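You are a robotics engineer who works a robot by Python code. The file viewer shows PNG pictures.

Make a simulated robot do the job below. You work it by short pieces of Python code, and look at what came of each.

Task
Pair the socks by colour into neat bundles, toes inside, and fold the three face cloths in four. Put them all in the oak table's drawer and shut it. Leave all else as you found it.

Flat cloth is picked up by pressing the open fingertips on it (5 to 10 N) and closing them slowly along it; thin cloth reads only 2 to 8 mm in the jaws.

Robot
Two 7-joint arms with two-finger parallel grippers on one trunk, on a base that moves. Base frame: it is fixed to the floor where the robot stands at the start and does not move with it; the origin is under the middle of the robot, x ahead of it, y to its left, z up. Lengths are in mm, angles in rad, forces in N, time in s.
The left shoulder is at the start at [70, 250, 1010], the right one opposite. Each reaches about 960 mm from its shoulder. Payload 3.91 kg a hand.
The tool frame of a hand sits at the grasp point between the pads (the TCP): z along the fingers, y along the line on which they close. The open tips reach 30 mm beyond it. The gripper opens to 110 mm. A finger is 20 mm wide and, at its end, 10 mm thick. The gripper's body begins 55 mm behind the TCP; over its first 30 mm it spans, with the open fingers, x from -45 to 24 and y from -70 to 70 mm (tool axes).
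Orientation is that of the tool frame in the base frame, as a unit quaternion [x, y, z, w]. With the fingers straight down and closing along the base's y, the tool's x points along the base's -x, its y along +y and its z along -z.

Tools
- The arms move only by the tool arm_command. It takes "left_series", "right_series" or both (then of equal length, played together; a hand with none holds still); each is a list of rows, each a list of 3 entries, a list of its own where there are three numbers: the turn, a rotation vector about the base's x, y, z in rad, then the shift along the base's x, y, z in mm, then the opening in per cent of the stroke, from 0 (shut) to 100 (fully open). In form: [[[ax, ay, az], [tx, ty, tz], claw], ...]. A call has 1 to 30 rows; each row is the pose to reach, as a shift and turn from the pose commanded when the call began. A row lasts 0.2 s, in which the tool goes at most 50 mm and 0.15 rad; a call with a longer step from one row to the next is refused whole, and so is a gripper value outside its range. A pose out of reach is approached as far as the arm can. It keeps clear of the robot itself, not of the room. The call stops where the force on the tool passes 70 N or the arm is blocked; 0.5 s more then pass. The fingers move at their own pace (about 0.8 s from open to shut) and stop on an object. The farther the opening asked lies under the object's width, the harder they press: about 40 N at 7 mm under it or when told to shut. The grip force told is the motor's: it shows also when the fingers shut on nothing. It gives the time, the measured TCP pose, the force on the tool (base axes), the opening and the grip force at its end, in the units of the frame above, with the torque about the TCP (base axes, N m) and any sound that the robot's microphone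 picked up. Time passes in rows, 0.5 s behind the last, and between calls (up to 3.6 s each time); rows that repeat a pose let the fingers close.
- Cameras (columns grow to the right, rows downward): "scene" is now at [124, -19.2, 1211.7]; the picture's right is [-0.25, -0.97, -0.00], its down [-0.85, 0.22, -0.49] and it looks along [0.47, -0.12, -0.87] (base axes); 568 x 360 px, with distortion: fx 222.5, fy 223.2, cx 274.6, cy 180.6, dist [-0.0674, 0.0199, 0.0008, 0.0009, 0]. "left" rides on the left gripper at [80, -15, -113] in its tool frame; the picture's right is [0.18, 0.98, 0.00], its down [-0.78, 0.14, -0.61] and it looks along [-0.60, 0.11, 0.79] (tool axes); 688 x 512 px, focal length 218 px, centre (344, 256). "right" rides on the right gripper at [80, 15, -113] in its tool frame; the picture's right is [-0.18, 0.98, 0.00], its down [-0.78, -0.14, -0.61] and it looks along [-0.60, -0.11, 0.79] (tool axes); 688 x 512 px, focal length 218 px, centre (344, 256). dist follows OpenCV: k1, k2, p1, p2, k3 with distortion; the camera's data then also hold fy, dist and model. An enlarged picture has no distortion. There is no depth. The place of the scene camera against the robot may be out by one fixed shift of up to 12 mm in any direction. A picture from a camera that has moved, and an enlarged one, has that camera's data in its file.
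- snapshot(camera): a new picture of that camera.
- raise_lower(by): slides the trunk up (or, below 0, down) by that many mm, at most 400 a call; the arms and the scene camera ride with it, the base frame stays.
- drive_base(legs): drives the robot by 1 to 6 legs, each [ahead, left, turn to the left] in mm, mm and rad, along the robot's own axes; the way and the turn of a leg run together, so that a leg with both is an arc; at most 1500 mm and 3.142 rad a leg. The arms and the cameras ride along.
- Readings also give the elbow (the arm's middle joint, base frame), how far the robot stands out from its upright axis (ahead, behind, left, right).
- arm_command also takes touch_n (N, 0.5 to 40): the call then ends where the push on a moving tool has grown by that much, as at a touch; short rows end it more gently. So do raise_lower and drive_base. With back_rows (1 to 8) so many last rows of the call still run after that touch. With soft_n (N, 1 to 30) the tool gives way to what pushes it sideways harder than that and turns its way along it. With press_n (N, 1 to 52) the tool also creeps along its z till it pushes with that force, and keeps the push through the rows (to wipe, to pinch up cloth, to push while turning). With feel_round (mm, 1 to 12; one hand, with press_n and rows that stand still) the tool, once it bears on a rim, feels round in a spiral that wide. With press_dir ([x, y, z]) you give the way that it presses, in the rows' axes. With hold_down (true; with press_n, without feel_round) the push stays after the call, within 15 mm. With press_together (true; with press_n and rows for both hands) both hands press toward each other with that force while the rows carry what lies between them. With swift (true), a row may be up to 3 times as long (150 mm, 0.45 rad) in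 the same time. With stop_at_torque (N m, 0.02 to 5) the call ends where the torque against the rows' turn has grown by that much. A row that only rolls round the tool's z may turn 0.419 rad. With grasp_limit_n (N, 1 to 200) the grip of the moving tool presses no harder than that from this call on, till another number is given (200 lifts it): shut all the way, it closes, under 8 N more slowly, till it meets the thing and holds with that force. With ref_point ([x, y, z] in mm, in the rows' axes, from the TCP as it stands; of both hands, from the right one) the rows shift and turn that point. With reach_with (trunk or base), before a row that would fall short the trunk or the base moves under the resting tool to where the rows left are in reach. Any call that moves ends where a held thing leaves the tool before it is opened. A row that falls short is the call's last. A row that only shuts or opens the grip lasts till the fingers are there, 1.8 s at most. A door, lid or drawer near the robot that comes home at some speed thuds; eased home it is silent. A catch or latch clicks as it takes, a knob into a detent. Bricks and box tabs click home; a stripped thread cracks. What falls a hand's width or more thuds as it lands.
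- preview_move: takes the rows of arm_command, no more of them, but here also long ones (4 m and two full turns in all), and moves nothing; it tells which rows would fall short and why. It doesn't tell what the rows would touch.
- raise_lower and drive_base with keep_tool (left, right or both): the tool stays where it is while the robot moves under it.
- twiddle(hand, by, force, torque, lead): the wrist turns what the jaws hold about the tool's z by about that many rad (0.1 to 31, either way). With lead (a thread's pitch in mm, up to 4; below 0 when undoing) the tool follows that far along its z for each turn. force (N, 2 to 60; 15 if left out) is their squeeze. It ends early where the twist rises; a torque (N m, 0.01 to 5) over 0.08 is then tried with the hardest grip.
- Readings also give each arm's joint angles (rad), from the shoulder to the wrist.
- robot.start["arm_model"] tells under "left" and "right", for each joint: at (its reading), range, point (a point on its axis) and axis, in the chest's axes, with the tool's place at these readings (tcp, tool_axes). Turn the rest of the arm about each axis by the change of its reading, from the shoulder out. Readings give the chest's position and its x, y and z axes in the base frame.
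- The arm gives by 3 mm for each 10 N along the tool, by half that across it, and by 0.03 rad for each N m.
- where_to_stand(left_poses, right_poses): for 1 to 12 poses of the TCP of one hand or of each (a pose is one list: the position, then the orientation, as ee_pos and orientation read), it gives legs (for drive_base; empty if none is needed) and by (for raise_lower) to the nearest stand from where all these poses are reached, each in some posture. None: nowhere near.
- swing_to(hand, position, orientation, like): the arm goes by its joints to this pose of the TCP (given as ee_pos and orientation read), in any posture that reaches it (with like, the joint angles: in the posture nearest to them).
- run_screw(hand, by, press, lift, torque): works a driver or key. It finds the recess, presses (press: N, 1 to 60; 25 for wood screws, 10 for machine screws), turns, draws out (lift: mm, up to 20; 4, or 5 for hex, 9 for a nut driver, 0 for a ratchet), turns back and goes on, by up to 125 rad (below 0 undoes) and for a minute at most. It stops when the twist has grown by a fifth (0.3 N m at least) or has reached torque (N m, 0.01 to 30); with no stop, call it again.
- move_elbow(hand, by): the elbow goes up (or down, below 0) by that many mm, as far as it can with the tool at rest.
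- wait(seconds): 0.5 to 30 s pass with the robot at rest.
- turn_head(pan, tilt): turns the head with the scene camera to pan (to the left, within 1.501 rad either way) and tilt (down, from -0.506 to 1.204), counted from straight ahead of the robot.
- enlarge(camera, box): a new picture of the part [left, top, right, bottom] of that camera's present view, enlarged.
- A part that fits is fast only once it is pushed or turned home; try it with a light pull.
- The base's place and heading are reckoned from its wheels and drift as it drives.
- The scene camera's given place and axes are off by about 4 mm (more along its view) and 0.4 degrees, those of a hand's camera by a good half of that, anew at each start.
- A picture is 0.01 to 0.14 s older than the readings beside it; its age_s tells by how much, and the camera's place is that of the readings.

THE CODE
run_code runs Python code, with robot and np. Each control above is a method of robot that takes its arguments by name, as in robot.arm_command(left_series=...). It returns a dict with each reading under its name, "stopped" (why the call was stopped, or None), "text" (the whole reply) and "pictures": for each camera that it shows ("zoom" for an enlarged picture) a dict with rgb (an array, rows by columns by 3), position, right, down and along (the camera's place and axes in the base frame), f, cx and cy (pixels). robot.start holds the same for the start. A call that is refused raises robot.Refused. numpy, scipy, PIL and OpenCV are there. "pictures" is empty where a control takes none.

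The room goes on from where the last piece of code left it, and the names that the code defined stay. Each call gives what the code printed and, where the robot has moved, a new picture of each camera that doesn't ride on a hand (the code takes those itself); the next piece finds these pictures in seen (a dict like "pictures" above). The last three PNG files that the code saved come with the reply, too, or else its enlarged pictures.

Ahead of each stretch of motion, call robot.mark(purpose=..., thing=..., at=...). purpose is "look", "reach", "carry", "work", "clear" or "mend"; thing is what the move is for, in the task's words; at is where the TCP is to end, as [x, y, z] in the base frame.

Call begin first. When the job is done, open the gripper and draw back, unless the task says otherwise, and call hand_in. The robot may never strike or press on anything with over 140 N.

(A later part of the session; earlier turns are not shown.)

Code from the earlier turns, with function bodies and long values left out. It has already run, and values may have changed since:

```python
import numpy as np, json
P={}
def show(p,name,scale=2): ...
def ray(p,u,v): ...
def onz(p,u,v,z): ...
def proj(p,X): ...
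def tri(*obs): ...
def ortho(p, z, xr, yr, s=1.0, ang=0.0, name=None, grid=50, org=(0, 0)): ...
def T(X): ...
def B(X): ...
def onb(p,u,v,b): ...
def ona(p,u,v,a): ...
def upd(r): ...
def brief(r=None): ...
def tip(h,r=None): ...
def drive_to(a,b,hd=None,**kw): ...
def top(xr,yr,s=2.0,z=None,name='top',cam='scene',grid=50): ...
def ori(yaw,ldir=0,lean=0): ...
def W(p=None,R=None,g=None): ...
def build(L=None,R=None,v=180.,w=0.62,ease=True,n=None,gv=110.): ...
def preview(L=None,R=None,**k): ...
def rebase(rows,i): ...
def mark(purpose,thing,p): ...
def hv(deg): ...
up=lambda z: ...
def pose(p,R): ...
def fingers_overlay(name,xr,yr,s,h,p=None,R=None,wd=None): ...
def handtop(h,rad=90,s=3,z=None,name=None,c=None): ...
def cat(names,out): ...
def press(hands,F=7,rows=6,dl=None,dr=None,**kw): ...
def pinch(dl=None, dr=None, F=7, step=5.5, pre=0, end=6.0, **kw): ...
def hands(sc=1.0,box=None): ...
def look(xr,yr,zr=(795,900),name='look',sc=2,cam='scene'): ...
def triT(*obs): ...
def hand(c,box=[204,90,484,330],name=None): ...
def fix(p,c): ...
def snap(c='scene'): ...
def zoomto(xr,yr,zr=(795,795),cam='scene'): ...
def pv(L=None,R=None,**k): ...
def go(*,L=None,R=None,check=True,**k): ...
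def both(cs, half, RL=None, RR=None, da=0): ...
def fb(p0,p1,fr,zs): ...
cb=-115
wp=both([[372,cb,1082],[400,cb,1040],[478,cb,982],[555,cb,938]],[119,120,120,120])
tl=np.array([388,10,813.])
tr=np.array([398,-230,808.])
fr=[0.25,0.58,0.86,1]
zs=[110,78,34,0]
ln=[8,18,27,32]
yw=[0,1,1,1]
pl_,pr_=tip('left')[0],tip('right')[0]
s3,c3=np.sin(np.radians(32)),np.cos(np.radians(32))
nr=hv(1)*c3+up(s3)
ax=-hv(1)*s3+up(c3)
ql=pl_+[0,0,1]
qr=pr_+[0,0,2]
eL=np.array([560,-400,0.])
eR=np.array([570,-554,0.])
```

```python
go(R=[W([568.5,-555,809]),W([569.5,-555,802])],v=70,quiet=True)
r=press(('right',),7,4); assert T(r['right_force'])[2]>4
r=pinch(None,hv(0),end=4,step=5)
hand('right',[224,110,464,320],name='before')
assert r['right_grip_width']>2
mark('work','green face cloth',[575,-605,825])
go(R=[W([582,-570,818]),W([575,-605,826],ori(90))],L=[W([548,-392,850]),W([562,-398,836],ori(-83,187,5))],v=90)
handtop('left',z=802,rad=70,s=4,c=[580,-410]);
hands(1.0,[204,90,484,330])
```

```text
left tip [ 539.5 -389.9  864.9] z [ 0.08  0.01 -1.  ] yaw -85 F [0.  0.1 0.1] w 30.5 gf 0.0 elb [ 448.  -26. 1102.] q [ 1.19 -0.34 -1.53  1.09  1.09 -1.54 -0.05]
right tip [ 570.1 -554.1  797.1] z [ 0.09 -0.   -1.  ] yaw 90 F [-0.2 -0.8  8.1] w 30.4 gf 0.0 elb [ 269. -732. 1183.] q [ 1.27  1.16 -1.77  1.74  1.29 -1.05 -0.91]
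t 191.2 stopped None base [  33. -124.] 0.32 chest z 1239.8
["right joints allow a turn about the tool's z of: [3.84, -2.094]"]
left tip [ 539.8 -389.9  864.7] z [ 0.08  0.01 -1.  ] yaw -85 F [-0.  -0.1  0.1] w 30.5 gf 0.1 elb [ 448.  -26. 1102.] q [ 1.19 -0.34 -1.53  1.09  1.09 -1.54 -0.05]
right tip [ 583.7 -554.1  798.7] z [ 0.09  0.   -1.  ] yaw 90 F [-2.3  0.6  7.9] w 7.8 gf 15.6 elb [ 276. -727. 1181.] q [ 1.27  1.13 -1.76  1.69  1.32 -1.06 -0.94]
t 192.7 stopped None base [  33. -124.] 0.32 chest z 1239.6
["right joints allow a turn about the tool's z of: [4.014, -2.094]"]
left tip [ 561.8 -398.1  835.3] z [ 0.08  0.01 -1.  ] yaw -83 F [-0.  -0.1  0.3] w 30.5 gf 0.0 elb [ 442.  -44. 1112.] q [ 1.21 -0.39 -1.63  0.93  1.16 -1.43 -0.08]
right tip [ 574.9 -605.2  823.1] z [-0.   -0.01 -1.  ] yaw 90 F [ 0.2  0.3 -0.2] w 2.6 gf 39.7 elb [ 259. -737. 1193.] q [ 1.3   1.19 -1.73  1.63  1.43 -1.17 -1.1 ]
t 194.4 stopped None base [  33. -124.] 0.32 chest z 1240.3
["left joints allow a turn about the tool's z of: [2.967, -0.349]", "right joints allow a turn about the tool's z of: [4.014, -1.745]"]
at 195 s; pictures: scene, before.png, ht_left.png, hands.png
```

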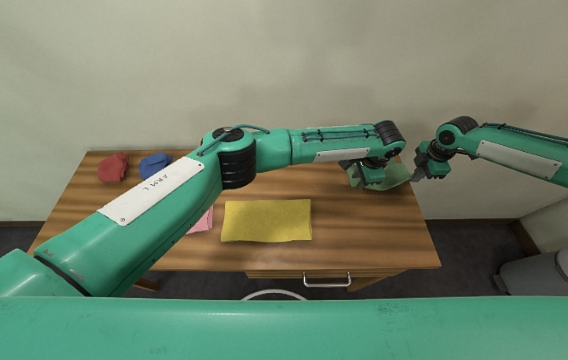

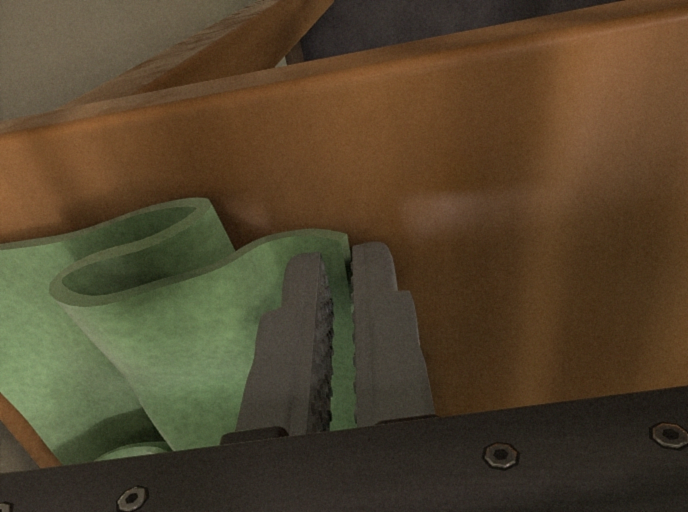

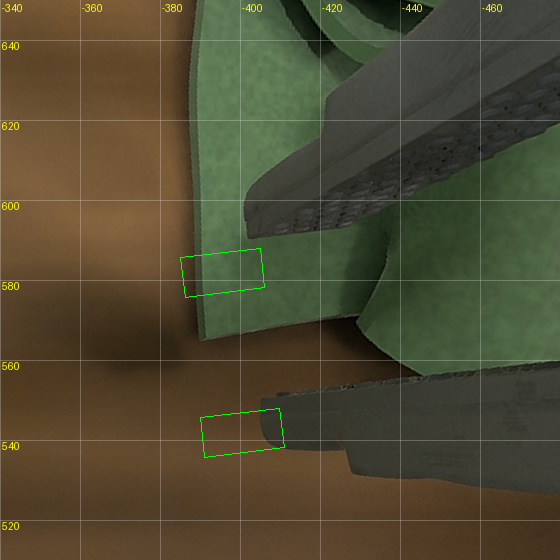

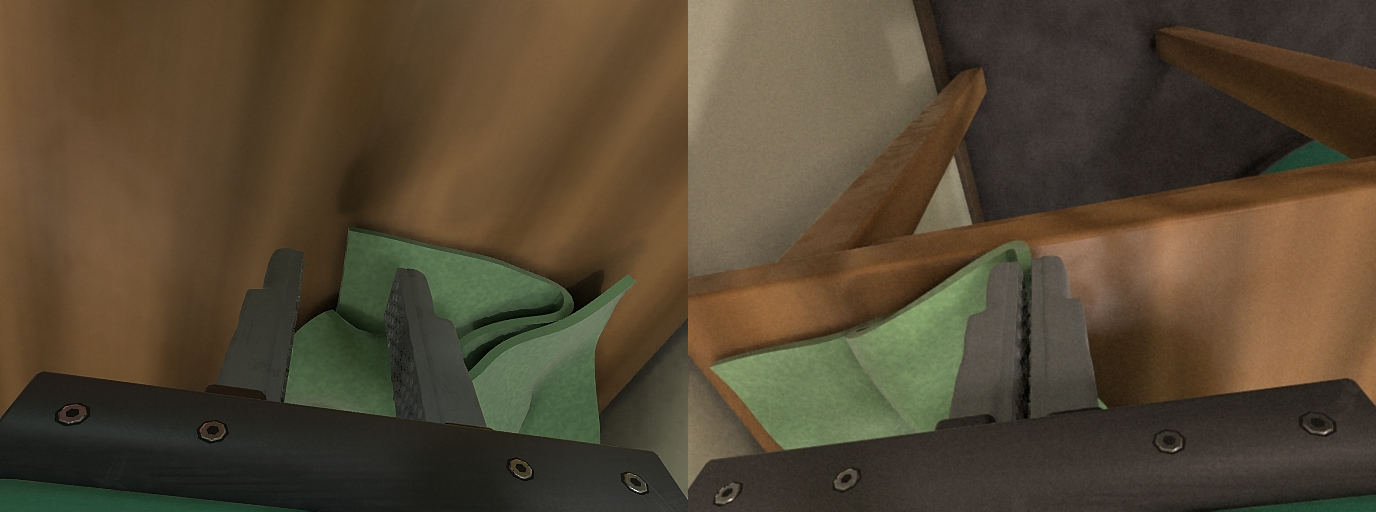

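```python
mark('reach','green face cloth',[589,-402,802])
go(L=[W([574,-404,814]),W([576,-404,805])],v=70,quiet=True)
r=press(('left',),7,4); assert T(r['left_force'])[2]>4
r=pinch(hv(7),None,end=4,step=5)
hand('left',[224,110,464,320])
```

```text
Traceback (most recent call last):
  File "code64", line 3, in <module>
    go(L=[W([574,-404,814]),W([576,-404,805])],v=70,quiet=True)
    ~~^^^^^^^^^^^^^^^^^^^^^^^^^^^^^^^^^^^^^^^^^^^^^^^^^^^^^^^^^
  File "code48", line 10, in go
    assert t.startswith('every row'),t
           ~~~~~~~~~~~~^^^^^^^^^^^^^
AssertionError: left hand would fall short: row 1, 2, 3, 4 (row 1: the arm would meet the robot's body; short by 4.0 mm and 0.0 rad; the last pose is in reach with the trunk moved by -100.0 mm; with reach_with the robot looks for a place from which the rows are in reach)
at 195 s; pictures: scene
```

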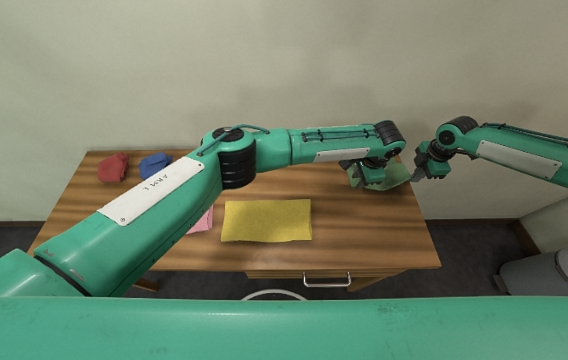

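```python
drive_to(33,-194,keep_tool='both'); brief()
handtop('left',z=802,rad=70,s=4,c=[580,-410]);
print(pv([W([574,-404,814]),W([576,-404,805])]))
```

```text
left tip [ 562.1 -395.5  836.2] z [ 0.09  0.01 -1.  ] yaw -83 F [ 0.1 -0.3  0.3] w 30.5 gf 0.0 elb [ 467.  -35. 1103.] q [ 1.21 -0.18 -1.62  1.21  1.14 -1.46 -0.01]
right tip [ 575.9 -603.7  823. ] z [ 0.   -0.01 -1.  ] yaw 90 F [ 0.2  0.2 -0.2] w 2.6 gf 40.7 elb [ 289. -792. 1188.] q [ 1.32  1.11 -1.76  1.72  1.38 -1.19 -0.92]
t 196.8 stopped None base [  31. -190.] 0.323 chest z 1239.8
every row is in reach
at 197 s; pictures: scene, ht_left.png
```

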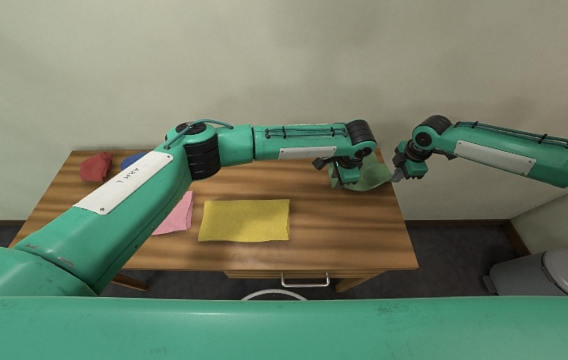

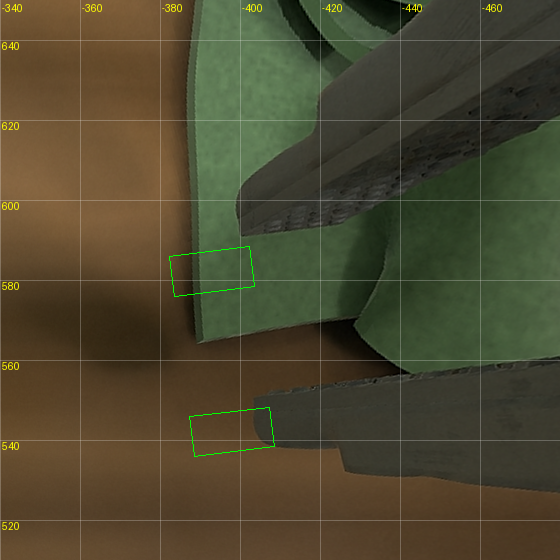

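```python
go(L=[W([574,-403.5,814]),W([576,-403.5,805])],v=70,quiet=True)
r=press(('left',),7,4); assert T(r['left_force'])[2]>4
r=pinch(hv(7),None,end=4,step=5)
hand('left',[224,110,464,320])
```

```text
left tip [ 576.2 -404.7  800.2] z [ 0.09  0.01 -1.  ] yaw -83 F [ 0.7 -1.   7.5] w 30.5 gf 0.2 elb [ 456.  -52. 1088.] q [ 1.17 -0.23 -1.64  1.08  1.12 -1.4  -0.08]
right tip [ 575.6 -604.5  822.8] z [ 0.   -0.01 -1.  ] yaw 90 F [ 0.2 -0.1 -0.5] w 2.6 gf 39.9 elb [ 289. -792. 1188.] q [ 1.32  1.11 -1.76  1.72  1.38 -1.19 -0.92]
t 199.1 stopped None base [  31. -190.] 0.323 chest z 1239.9
["left joints allow a turn about the tool's z of: [2.967, -3.316]"]
left tip [ 589.  -403.5  802.3] z [ 0.09  0.01 -1.  ] yaw -83 F [-2.5 -0.4  8.6] w 7.2 gf 13.6 elb [ 456.  -55. 1090.] q [ 1.17 -0.24 -1.63  1.03  1.13 -1.4  -0.12]
right tip [ 575.7 -604.4  822.6] z [ 0.   -0.01 -1.  ] yaw 90 F [ 0.3  0.1 -0.4] w 2.6 gf 40.1 elb [ 289. -792. 1188.] q [ 1.32  1.11 -1.76  1.72  1.38 -1.19 -0.92]
t 200.6 stopped None base [  31. -190.] 0.323 chest z 1239.7
["left joints allow a turn about the tool's z of: [2.793, -3.316]"]
at 201 s; pictures: scene, left.png
```

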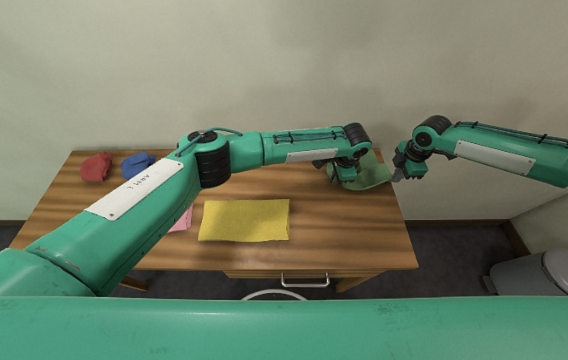

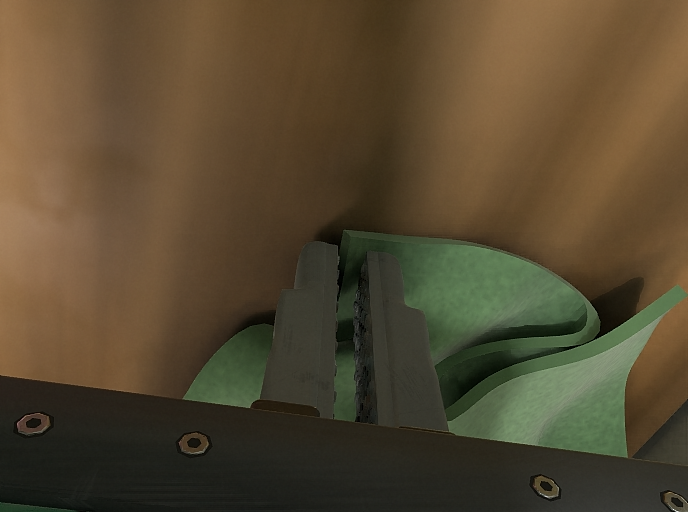

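```python
mark('carry','green face cloth',[400,-310,1105])
go(L=[W([588,-402,825]),W([575,-392,870],ori(-88))],R=[W([576,-604,840]),W([572,-606,868])],v=70)
hands(1.0,[224,110,464,320])
```

```text
left tip [ 577.  -391.4  867. ] z [-0.  0. -1.] yaw -88 F [ 0.3 -0.1  0.1] w 2.4 gf 40.2 elb [ 471.  -34. 1113.] q [ 1.24 -0.18 -1.54  1.16  1.23 -1.52 -0.18]
right tip [ 572.3 -605.8  868.1] z [ 0.   -0.01 -1.  ] yaw 90 F [ 0.1  0.2 -0.7] w 2.6 gf 40.3 elb [ 275. -800. 1203.] q [ 1.38  1.16 -1.71  1.78  1.41 -1.28 -0.92]
t 202.8 stopped None base [  31. -190.] 0.323 chest z 1239.8
["left joints allow a turn about the tool's z of: [2.793, -3.316]", "right joints allow a turn about the tool's z of: [3.84, -2.094]"]
at 203 s; pictures: scene, hands.png
```

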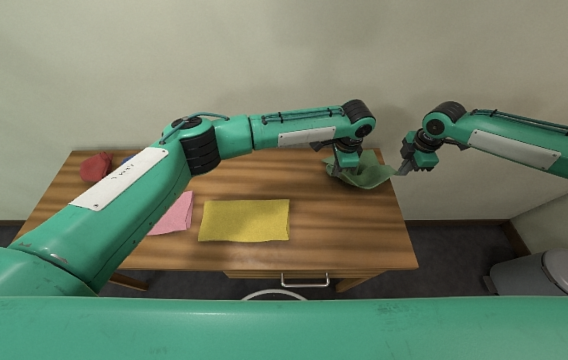

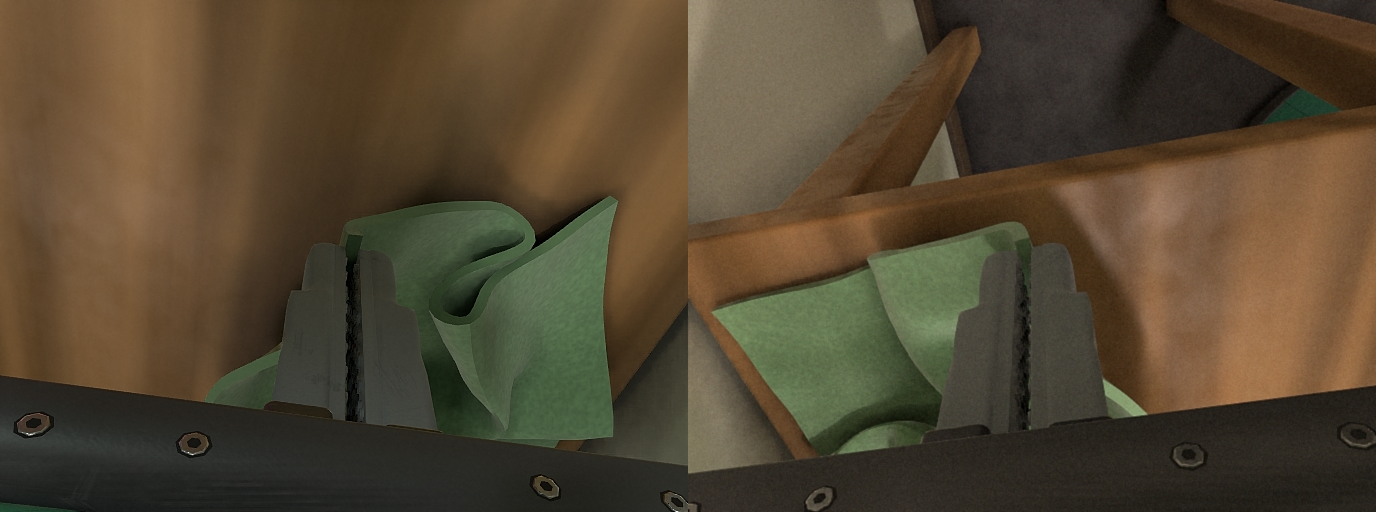

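```python
go(**both([[545,-485,975],[480,-455,1085],[410,-432,1108]],[113,116,117],ori(-90),ori(90)),v=150)
P['a']=look((380,440),(-600,-260),(800,1160),sc=1.5)
hands(1.0,[270,110,420,260])
```

```text
left tip [ 409.7 -314.6 1109.9] z [ 0.  0. -1.] yaw -90 F [ 0.3 -0.2  0. ] w 2.4 gf 40.2 elb [ 500.   42. 1282.] q [ 1.67  0.01 -1.41  1.88  1.71 -1.7   0.32]
right tip [ 410.2 -549.5 1105.9] z [-0.  0. -1.] yaw 90 F [-0.1  0.1 -0.7] w 2.6 gf 39.5 elb [ 182. -834. 1260.] q [ 1.8   1.41 -1.51  2.35  1.8  -1.74 -0.61]
t 206.0 stopped None base [  31. -190.] 0.323 chest z 1239.4
["left joints allow a turn about the tool's z of: [3.316, -3.316]", "right joints allow a turn about the tool's z of: [3.491, -2.269]"]
at 208 s; pictures: scene, look.png, hands.png
```

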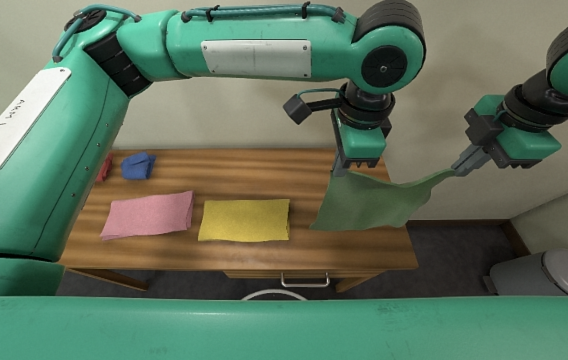

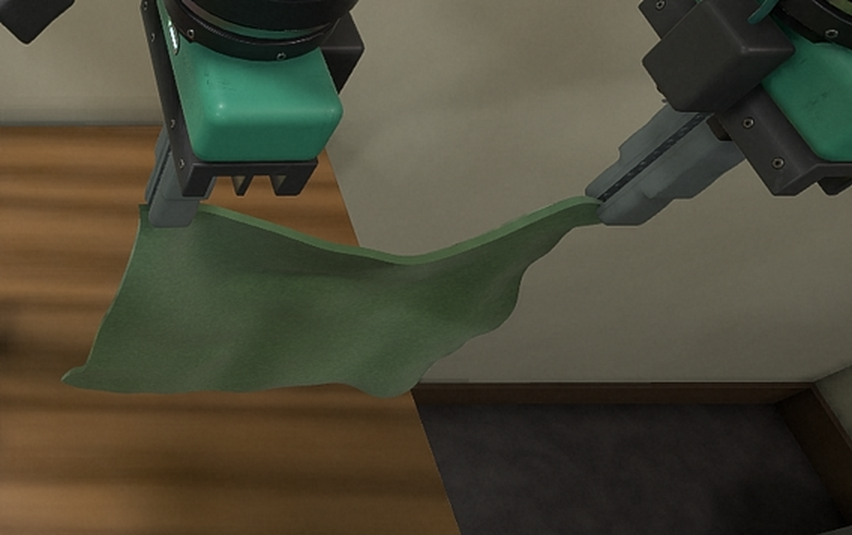

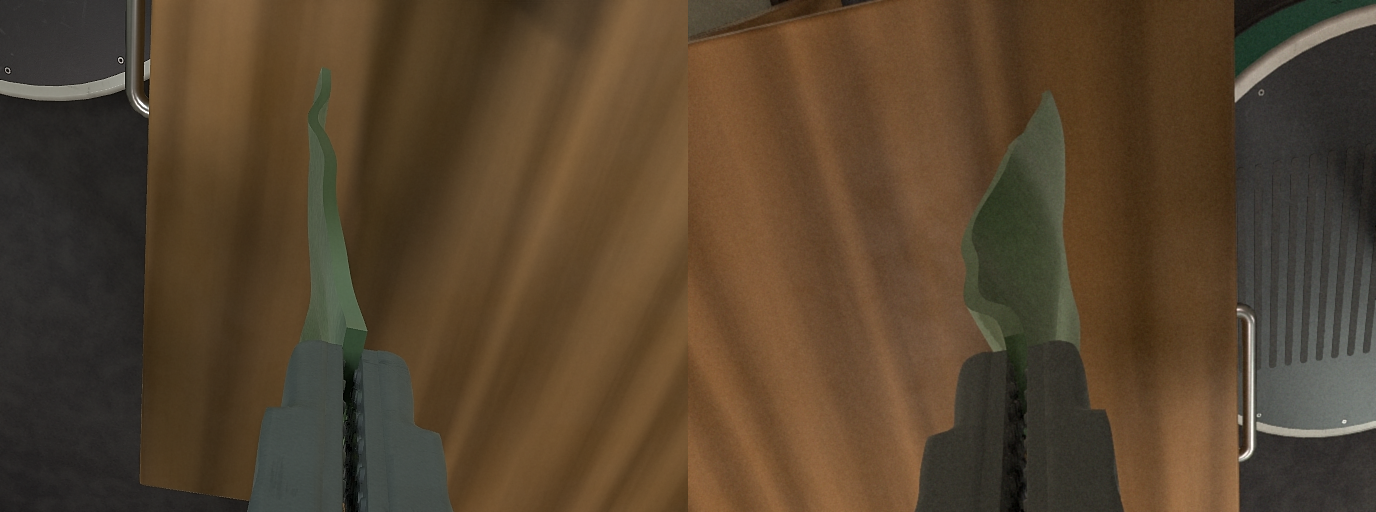

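```python
mark('work','green face cloth',[555,-310,938])
cb=-432
wp=both([[380,cb,1080],[403,cb,1040],[480,cb,982],[557,cb,938]],[121,122,122,122])
go(**wp,v=160)
P['a']=look((330,600),(-600,-260),(795,960),sc=2)
hands(1.0)
P['t']=top((330,620),(-610,-260),2.5,z=799,name='t2')
```

```text
left tip [ 556.3 -309.9  939.6] z [-0.  0. -1.] yaw -90 F [-0.  -0.1  0.4] w 2.4 gf 40.0 elb [ 501.   57. 1194.] q [ 1.46  0.05 -1.64  1.52  1.46 -1.49 -0.09]
right tip [ 557.1 -553.2  936.3] z [-0.  0. -1.] yaw 90 F [ 0.   0.1 -0.7] w 2.6 gf 40.0 elb [ 283. -798. 1223.] q [ 1.49  1.14 -1.7   1.93  1.47 -1.4  -0.77]
t 211.0 stopped None base [  31. -190.] 0.323 chest z 1239.6
["left joints allow a turn about the tool's z of: [2.793, -3.142]", "right joints allow a turn about the tool's z of: [3.665, -2.094]"]
at 211 s; pictures: scene, look.png, hands.png, t2.png
```

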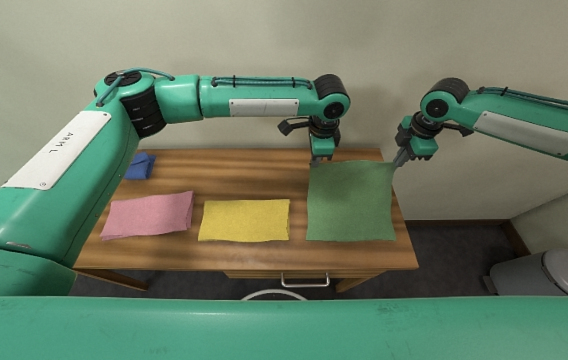

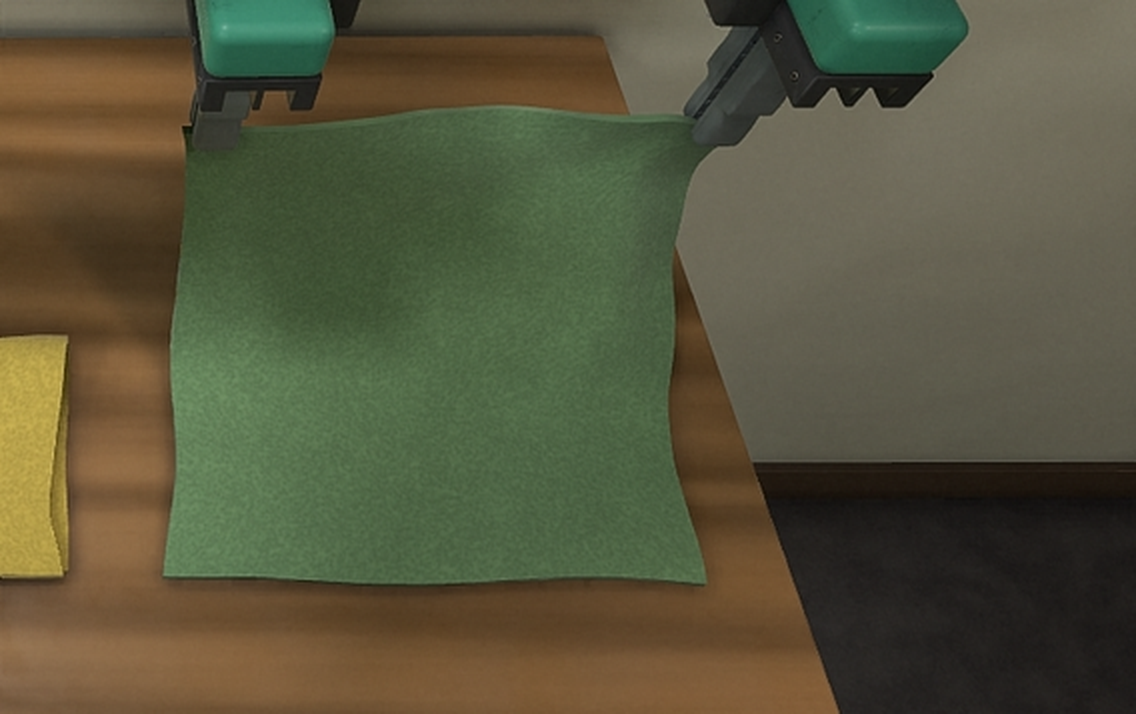

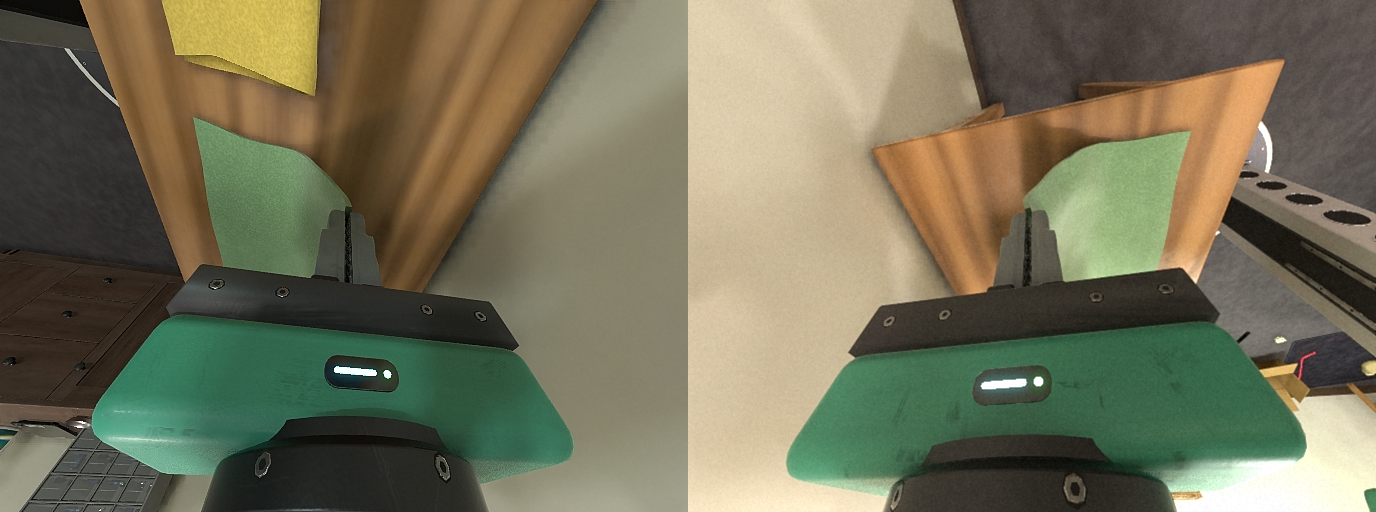

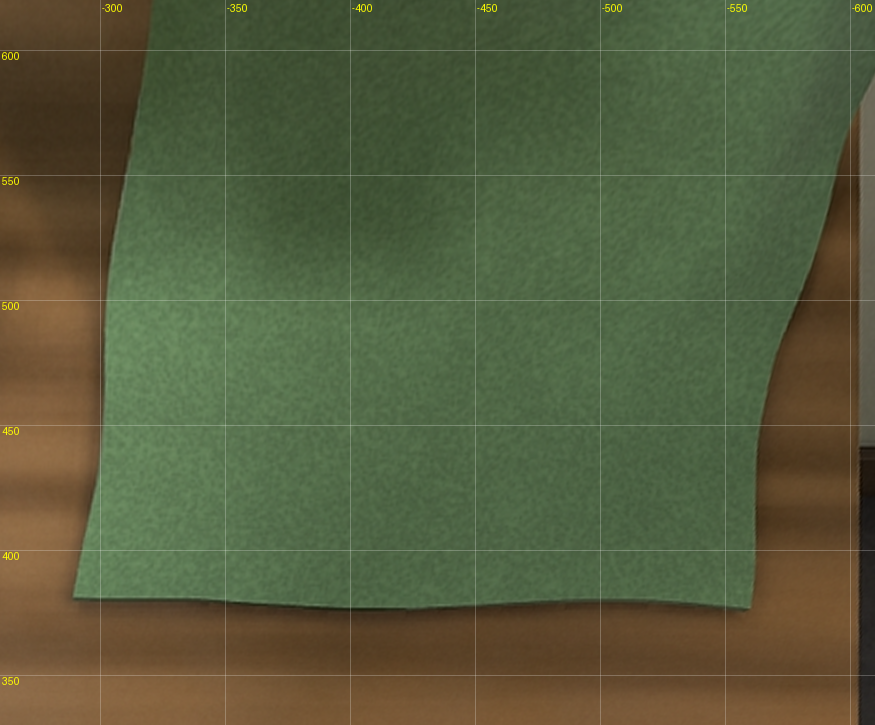

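```python
tl=np.array([393,-303,813.]); tr=np.array([387,-549,810.])
mark('work','green face cloth',tl)
pl_,pr_=tip('left')[0],tip('right')[0]
fr=[0.25,0.58,0.86,1]; zs=[110,78,34,0]; ln=[7,16,25,31]; yw=[0,-1,-1,-1]
go(L=[W(p,ori(-90+y,179,l)) for p,l,y in zip(fb(pl_,tl,fr,zs),ln,yw)],R=[W(p,ori(90+y,179,l)) for p,l,y in zip(fb(pr_,tr,fr,zs),ln,yw)],v=110,w=0.5)
hands(1.0,[184,70,504,330])
P['a']=look((330,600),(-600,-260),(795,860),sc=1.5)
```

```text
left tip [ 392.9 -303.3  814.5] z [ 0.52 -0.01 -0.85] yaw -91 F [ 0.6 -1.3  1.2] w 2.4 gf 39.6 elb [ 479.  -14. 1124.] q [ 1.3  -0.14 -2.08  1.96  0.69 -1.61  0.71]
right tip [ 386.1 -548.6  811.3] z [ 0.52 -0.01 -0.86] yaw 89 F [1.4 0.8 1.8] w 2.5 gf 40.0 elb [ 152. -837. 1197.] q [ 0.98  1.45 -1.96  2.42  0.06 -0.97  0.02]
t 214.2 stopped None base [  31. -190.] 0.323 chest z 1240.2
["left joints allow a turn about the tool's z of: [4.014, -3.665]", "right joints allow a turn about the tool's z of: [2.967, -3.142]"]
at 214 s; pictures: scene, hands.png, look.png
```

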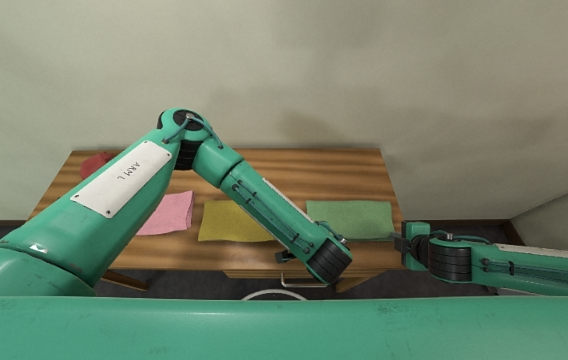

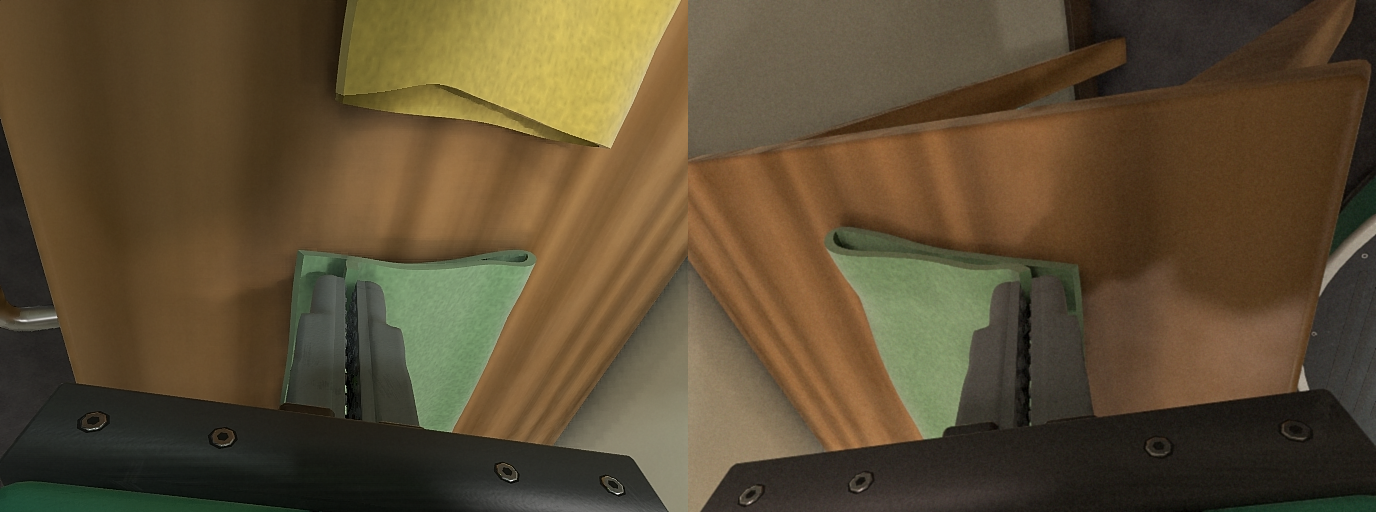

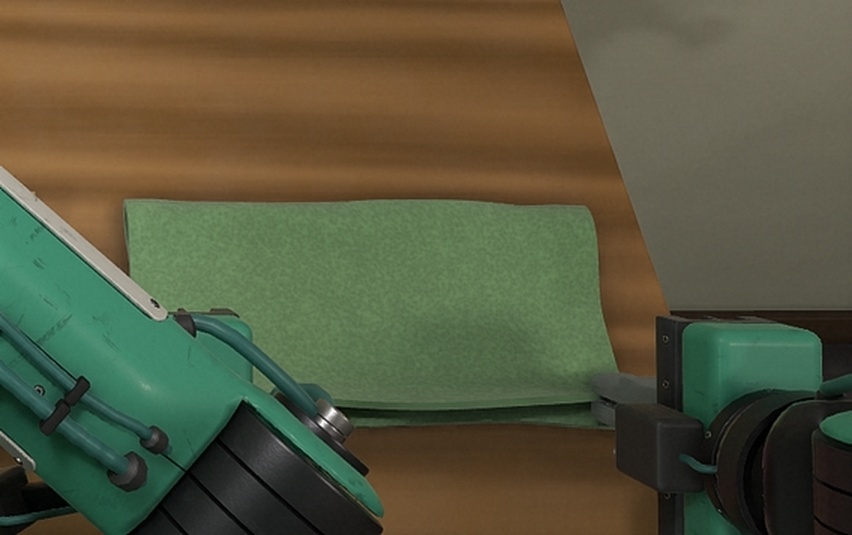

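```python
pl_,pr_=tip('left')[0],tip('right')[0]
s3,c3=np.sin(np.radians(31)),np.cos(np.radians(31))
nr=hv(-1)*c3+up(s3); ax=-hv(-1)*s3+up(c3)
ql=pl_+[-2,0,2.5]; qr=pr_+[-2,0,2.5]
mark('clear','green face cloth',ql+ax*40)
go(L=[W(ql,g=3),W(ql+nr*9,g=21)],R=[W(qr,g=3),W(qr+nr*9,g=21)],gv=45,ease=False,quiet=True,n=3) if False else None
go(L=[W(ql+nr*9,g=21)],R=[W(qr+nr*9,g=21)],gv=45,ease=False,quiet=True)
go(L=[W(ql+nr*9+ax*32+[-6,0,0],ori(-91,179,27),26),W([420,-200,890],ori(-75,180,10),36),W([470,90,940],ori(-45),44)],
   R=[W(qr+nr*9+ax*32+[-6,0,0],ori(89,179,27),26),W([392,-556,850],ori(90,180,22),32),W([398,-560,862],ori(90,180,20),40)],v=220)
P['t']=top((340,560),(-590,-260),2.5,z=803,name='t2')
mark('reach','drawer handle',[270,-300,700])
drive_to(-120,-60); brief()
P['h']=look((250,330),(-400,-190),(680,760),sc=1.5)
hand('right',box=None)
```

```text
left tip [469.6  89.1 939.4] z [ 0.01 -0.   -1.  ] yaw -45 F [ 0.2 -0.2  0.2] w 44.5 gf 0.1 elb [ 290.  412. 1215.] q [ 1.45  1.13 -1.68  2.24  1.39 -1.42  0.35]
right tip [ 398.4 -559.9  861.1] z [ 0.35 -0.   -0.94] yaw 90 F [ 0.4 -0.1 -0.7] w 39.9 gf 0.0 elb [ 132. -840. 1221.] q [ 1.14  1.53 -1.82  2.45  0.65 -1.02 -0.37]
t 219.1 stopped None base [  31. -190.] 0.323 chest z 1239.9
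["left joints allow a turn about the tool's z of: [3.316, -2.618]", "right joints allow a turn about the tool's z of: [3.316, -2.618]"]
left tip [322.2 218.6 939.3] z [ 0.01 -0.   -1.  ] yaw -45 F [ 0.3 -0.2  0.1] w 44.5 gf 0.1 elb [ 143.  542. 1215.] q [ 1.45  1.13 -1.68  2.24  1.39 -1.42  0.35]
right tip [ 249.  -430.6  861.4] z [ 0.35 -0.   -0.94] yaw 90 F [ 0.4 -0.4 -0.4] w 39.9 gf 0.0 elb [ -19. -710. 1221.] q [ 1.14  1.53 -1.82  2.45  0.65 -1.02 -0.38]
t 221.3 stopped None base [-119.  -61.] 0.317 chest z 1240.0
at 221 s; pictures: scene, t2.png, look.png, right.png
```

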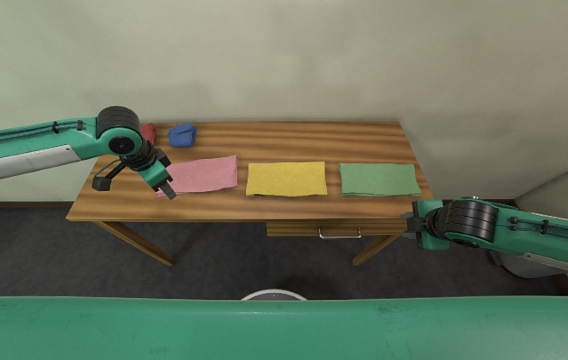

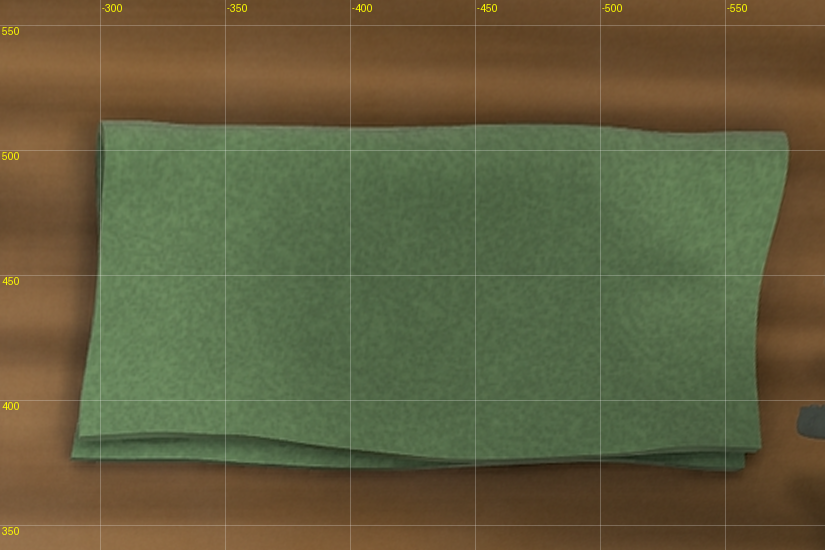

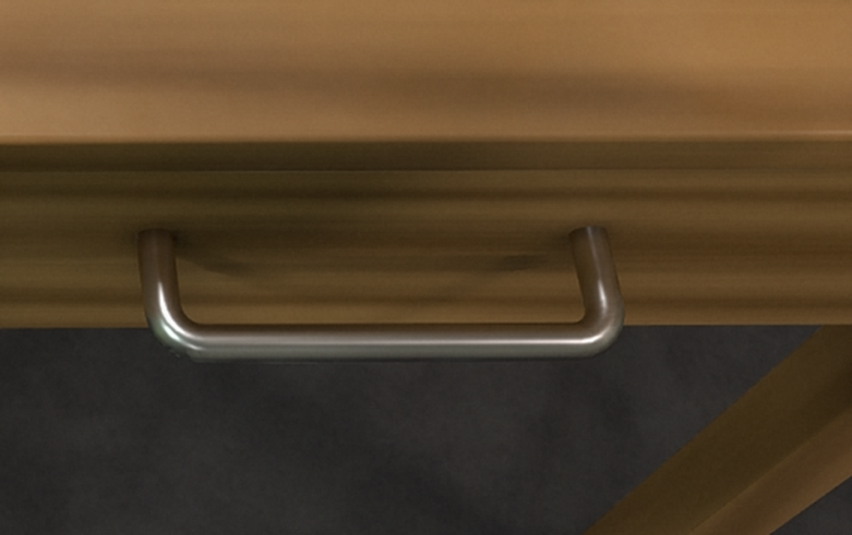

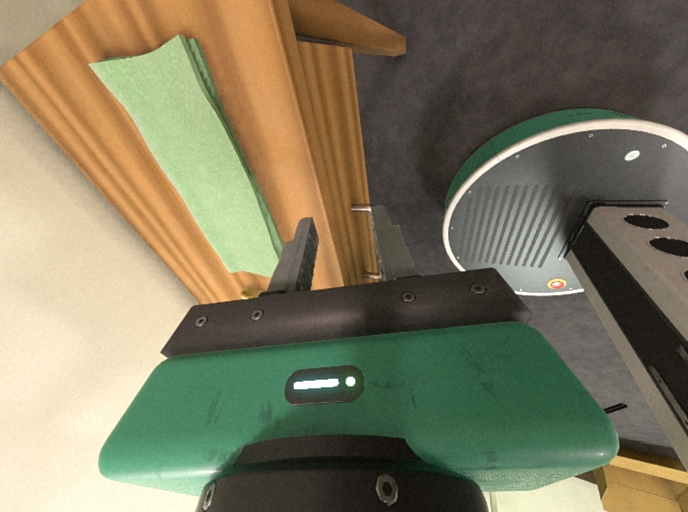

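```python
print(triT((P['h'],587/1.5,234/1.5),(P['right'],354,208)),triT((P['h'],155/1.5,237/1.5),(P['right'],364.5,275)))
for z in (693,698,703): print(T(onz(P['h'],385/1.5,341/1.5,z)).round(1))
s=snap()
for uv in [(266.5,235.5),(398,235.5)]: print(ona(s,*uv,310).round())
print(ona(P['h'],385/1.5,170/1.5,300).round(),T(onz(P['h'],385/1.5,140/1.5,795)).round())
```

```text
(array([ 306.8, -362.4,  703.3]), [1.6, 1.6]) (array([ 306.1, -222.6,  706.1]), [0.8, 0.8])
[ 277.  -294.7  693. ]
[ 275.2 -293.2  698. ]
[ 273.5 -291.6  703. ]
[310. -37. 622.]
[ 310. -553.  605.]
[ 300. -278.  775.] [ 301. -274.  795.]
at 221 s; pictures: none, as the robot has not moved
```

```python
bar=np.array([273.5,-292,704.]); Rh=ori(90,180,55); zt=Rh.apply([0,0,1]); g0=bar+zt*14
Rw=[W([235,-380,800],ori(90,180,38),34),W(g0-zt*55,Rh,30),W(g0-zt*25)]
print(pv(None,Rw+[W(g0),W(g0+[-150,0,0]),W(g0+[-300,0,0])]))
go(R=Rw,v=170)
hand('right',[224,110,464,320])
P['h']=look((230,330),(-400,-190),(680,760),sc=1.5)
```

```text
every row is in reach
left tip [321.5 219.  939.3] z [ 0.01 -0.   -1.  ] yaw -45 F [ 0.1 -0.1  0.2] w 44.5 gf 0.1 elb [ 143.  542. 1216.] q [ 1.45  1.13 -1.68  2.24  1.39 -1.42  0.35]
right tip [ 263.5 -291.7  710.5] z [ 0.82  0.   -0.57] yaw 90 F [ 0.6 -0.2  0.1] w 29.5 gf 0.1 elb [ 102. -612. 1023.] q [ 0.64  0.9  -1.97  2.08 -0.64 -1.37  0.44]
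t 223.6 stopped None base [-119.  -61.] 0.317 chest z 1240.0
["right joints allow a turn about the tool's z of: [4.887, -3.84]"]
at 224 s; pictures: scene, right.png, look.png
```

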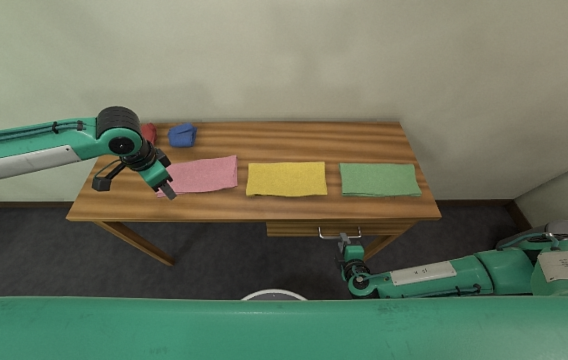

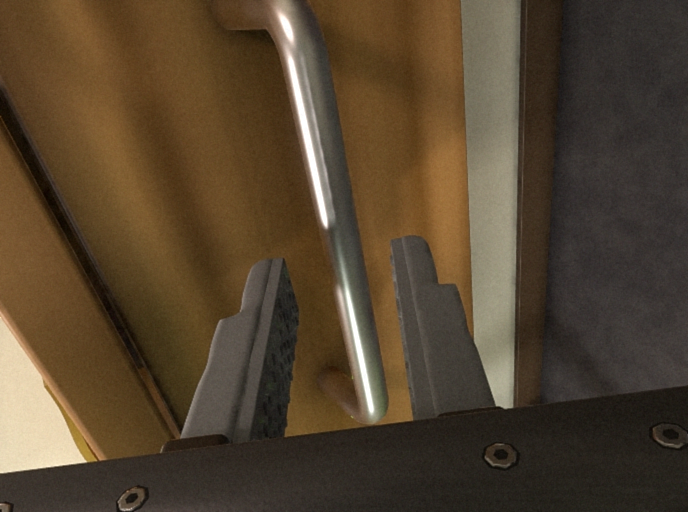

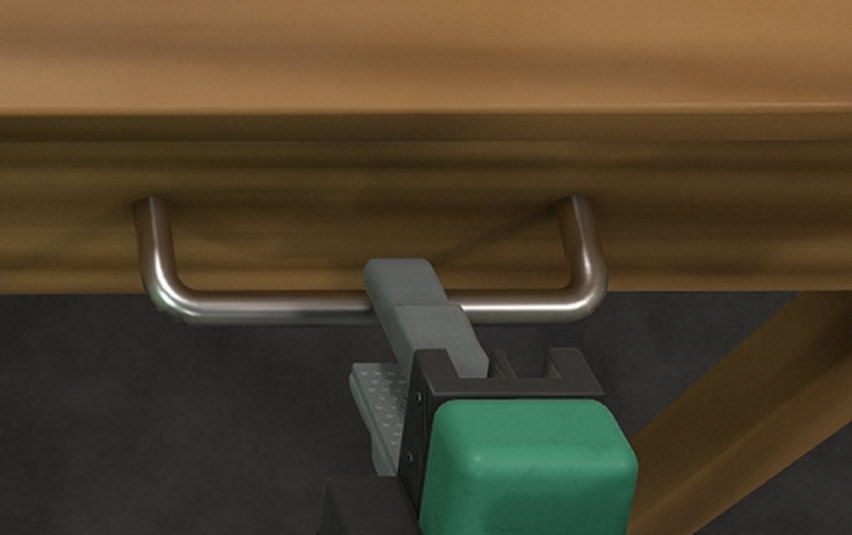

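```python
def plane_n(p,pts):
    o,d1=ray(p,*pts[0]); _,d2=ray(p,*pts[1]); n=np.cross(T(d1),T(d2)); return T(o),n/np.linalg.norm(n)
o1,n1=plane_n(P['right'],[(313,100),(364,370)]); o2,n2=plane_n(P['h'],[(220/1.5,306/1.5),(540/1.5,305/1.5)])
A=np.array([n1,n2,[0,1,0]]); X=np.linalg.solve(A,[n1@o1,n2@o2,-292]); print(X.round(1))
bar=X; g0=bar+zt*14
assert np.linalg.norm(X-[273.5,-292,704])<9
go(R=[W(g0)],v=50,quiet=True)
r=go(R=[W(g=0)],ease=False,n=1,hold=1)
hand('right',[224,110,464,320])
```

```text
[ 273.3 -292.   704.6]
left tip [321.7 219.  939.5] z [ 0.01 -0.   -1.  ] yaw -45 F [ 0.1 -0.1  0.3] w 44.5 gf 0.1 elb [ 143.  542. 1216.] q [ 1.45  1.13 -1.68  2.24  1.39 -1.42  0.35]
right tip [ 284.2 -291.7  695.2] z [ 0.82  0.   -0.58] yaw 90 F [-2.4  0.4 -0.5] w 11.7 gf 39.7 elb [ 108. -607. 1020.] q [ 0.65  0.87 -1.94  2.02 -0.61 -1.32  0.45]
t 225.9 stopped None base [-119.  -61.] 0.317 chest z 1239.9
["right joints allow a turn about the tool's z of: [4.712, -3.84]"]
at 226 s; pictures: scene, right.png
```

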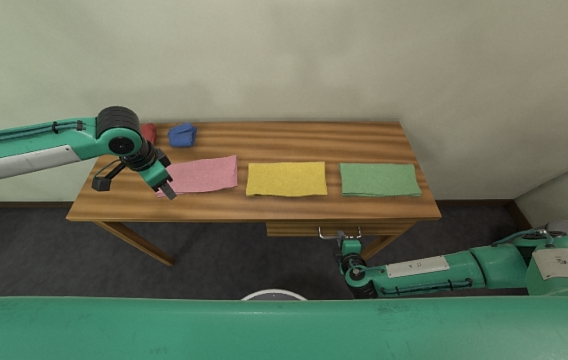

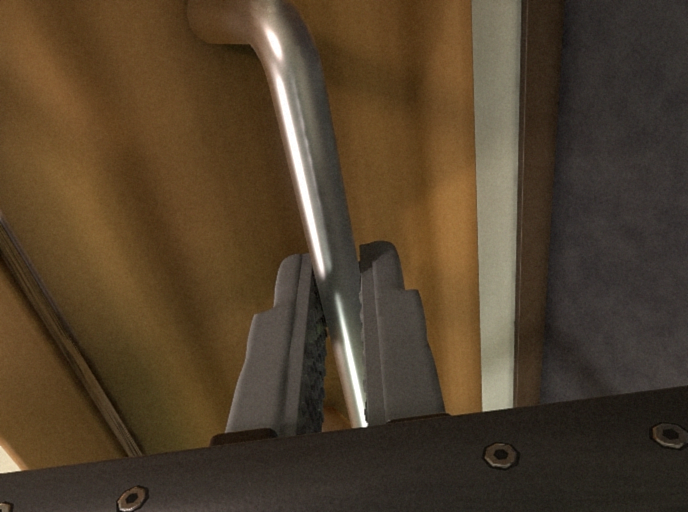

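```python
h0=tip('right')[0].copy()
mark('work','drawer',h0+[-290,0,0])
go(R=[W(h0+[-200,0,0])],v=85)
P['d']=look((80,330),(-570,-20),(590,780),sc=2)
hand('right',box=None)
```

```text
left tip [322.3 219.2 938.8] z [ 0.01 -0.   -1.  ] yaw -45 F [ 0.1 -0.1  0.2] w 44.5 gf 0.1 elb [ 142.  542. 1215.] q [ 1.45  1.13 -1.68  2.24  1.39 -1.43  0.35]
right tip [  92.  -291.3  697.4] z [ 0.83  0.   -0.56] yaw 90 F [13.2  0.4 -0.1] w 11.7 gf 39.7 elb [  32. -604.  978.] q [ 0.34  0.86 -2.12  2.09 -0.98 -1.64  0.53]
t 229.1 stopped None base [-119.  -61.] 0.317 chest z 1239.2
["right joints allow a turn about the tool's z of: [2.618, -3.665]"]
at 229 s; pictures: scene, look.png, right.png
```

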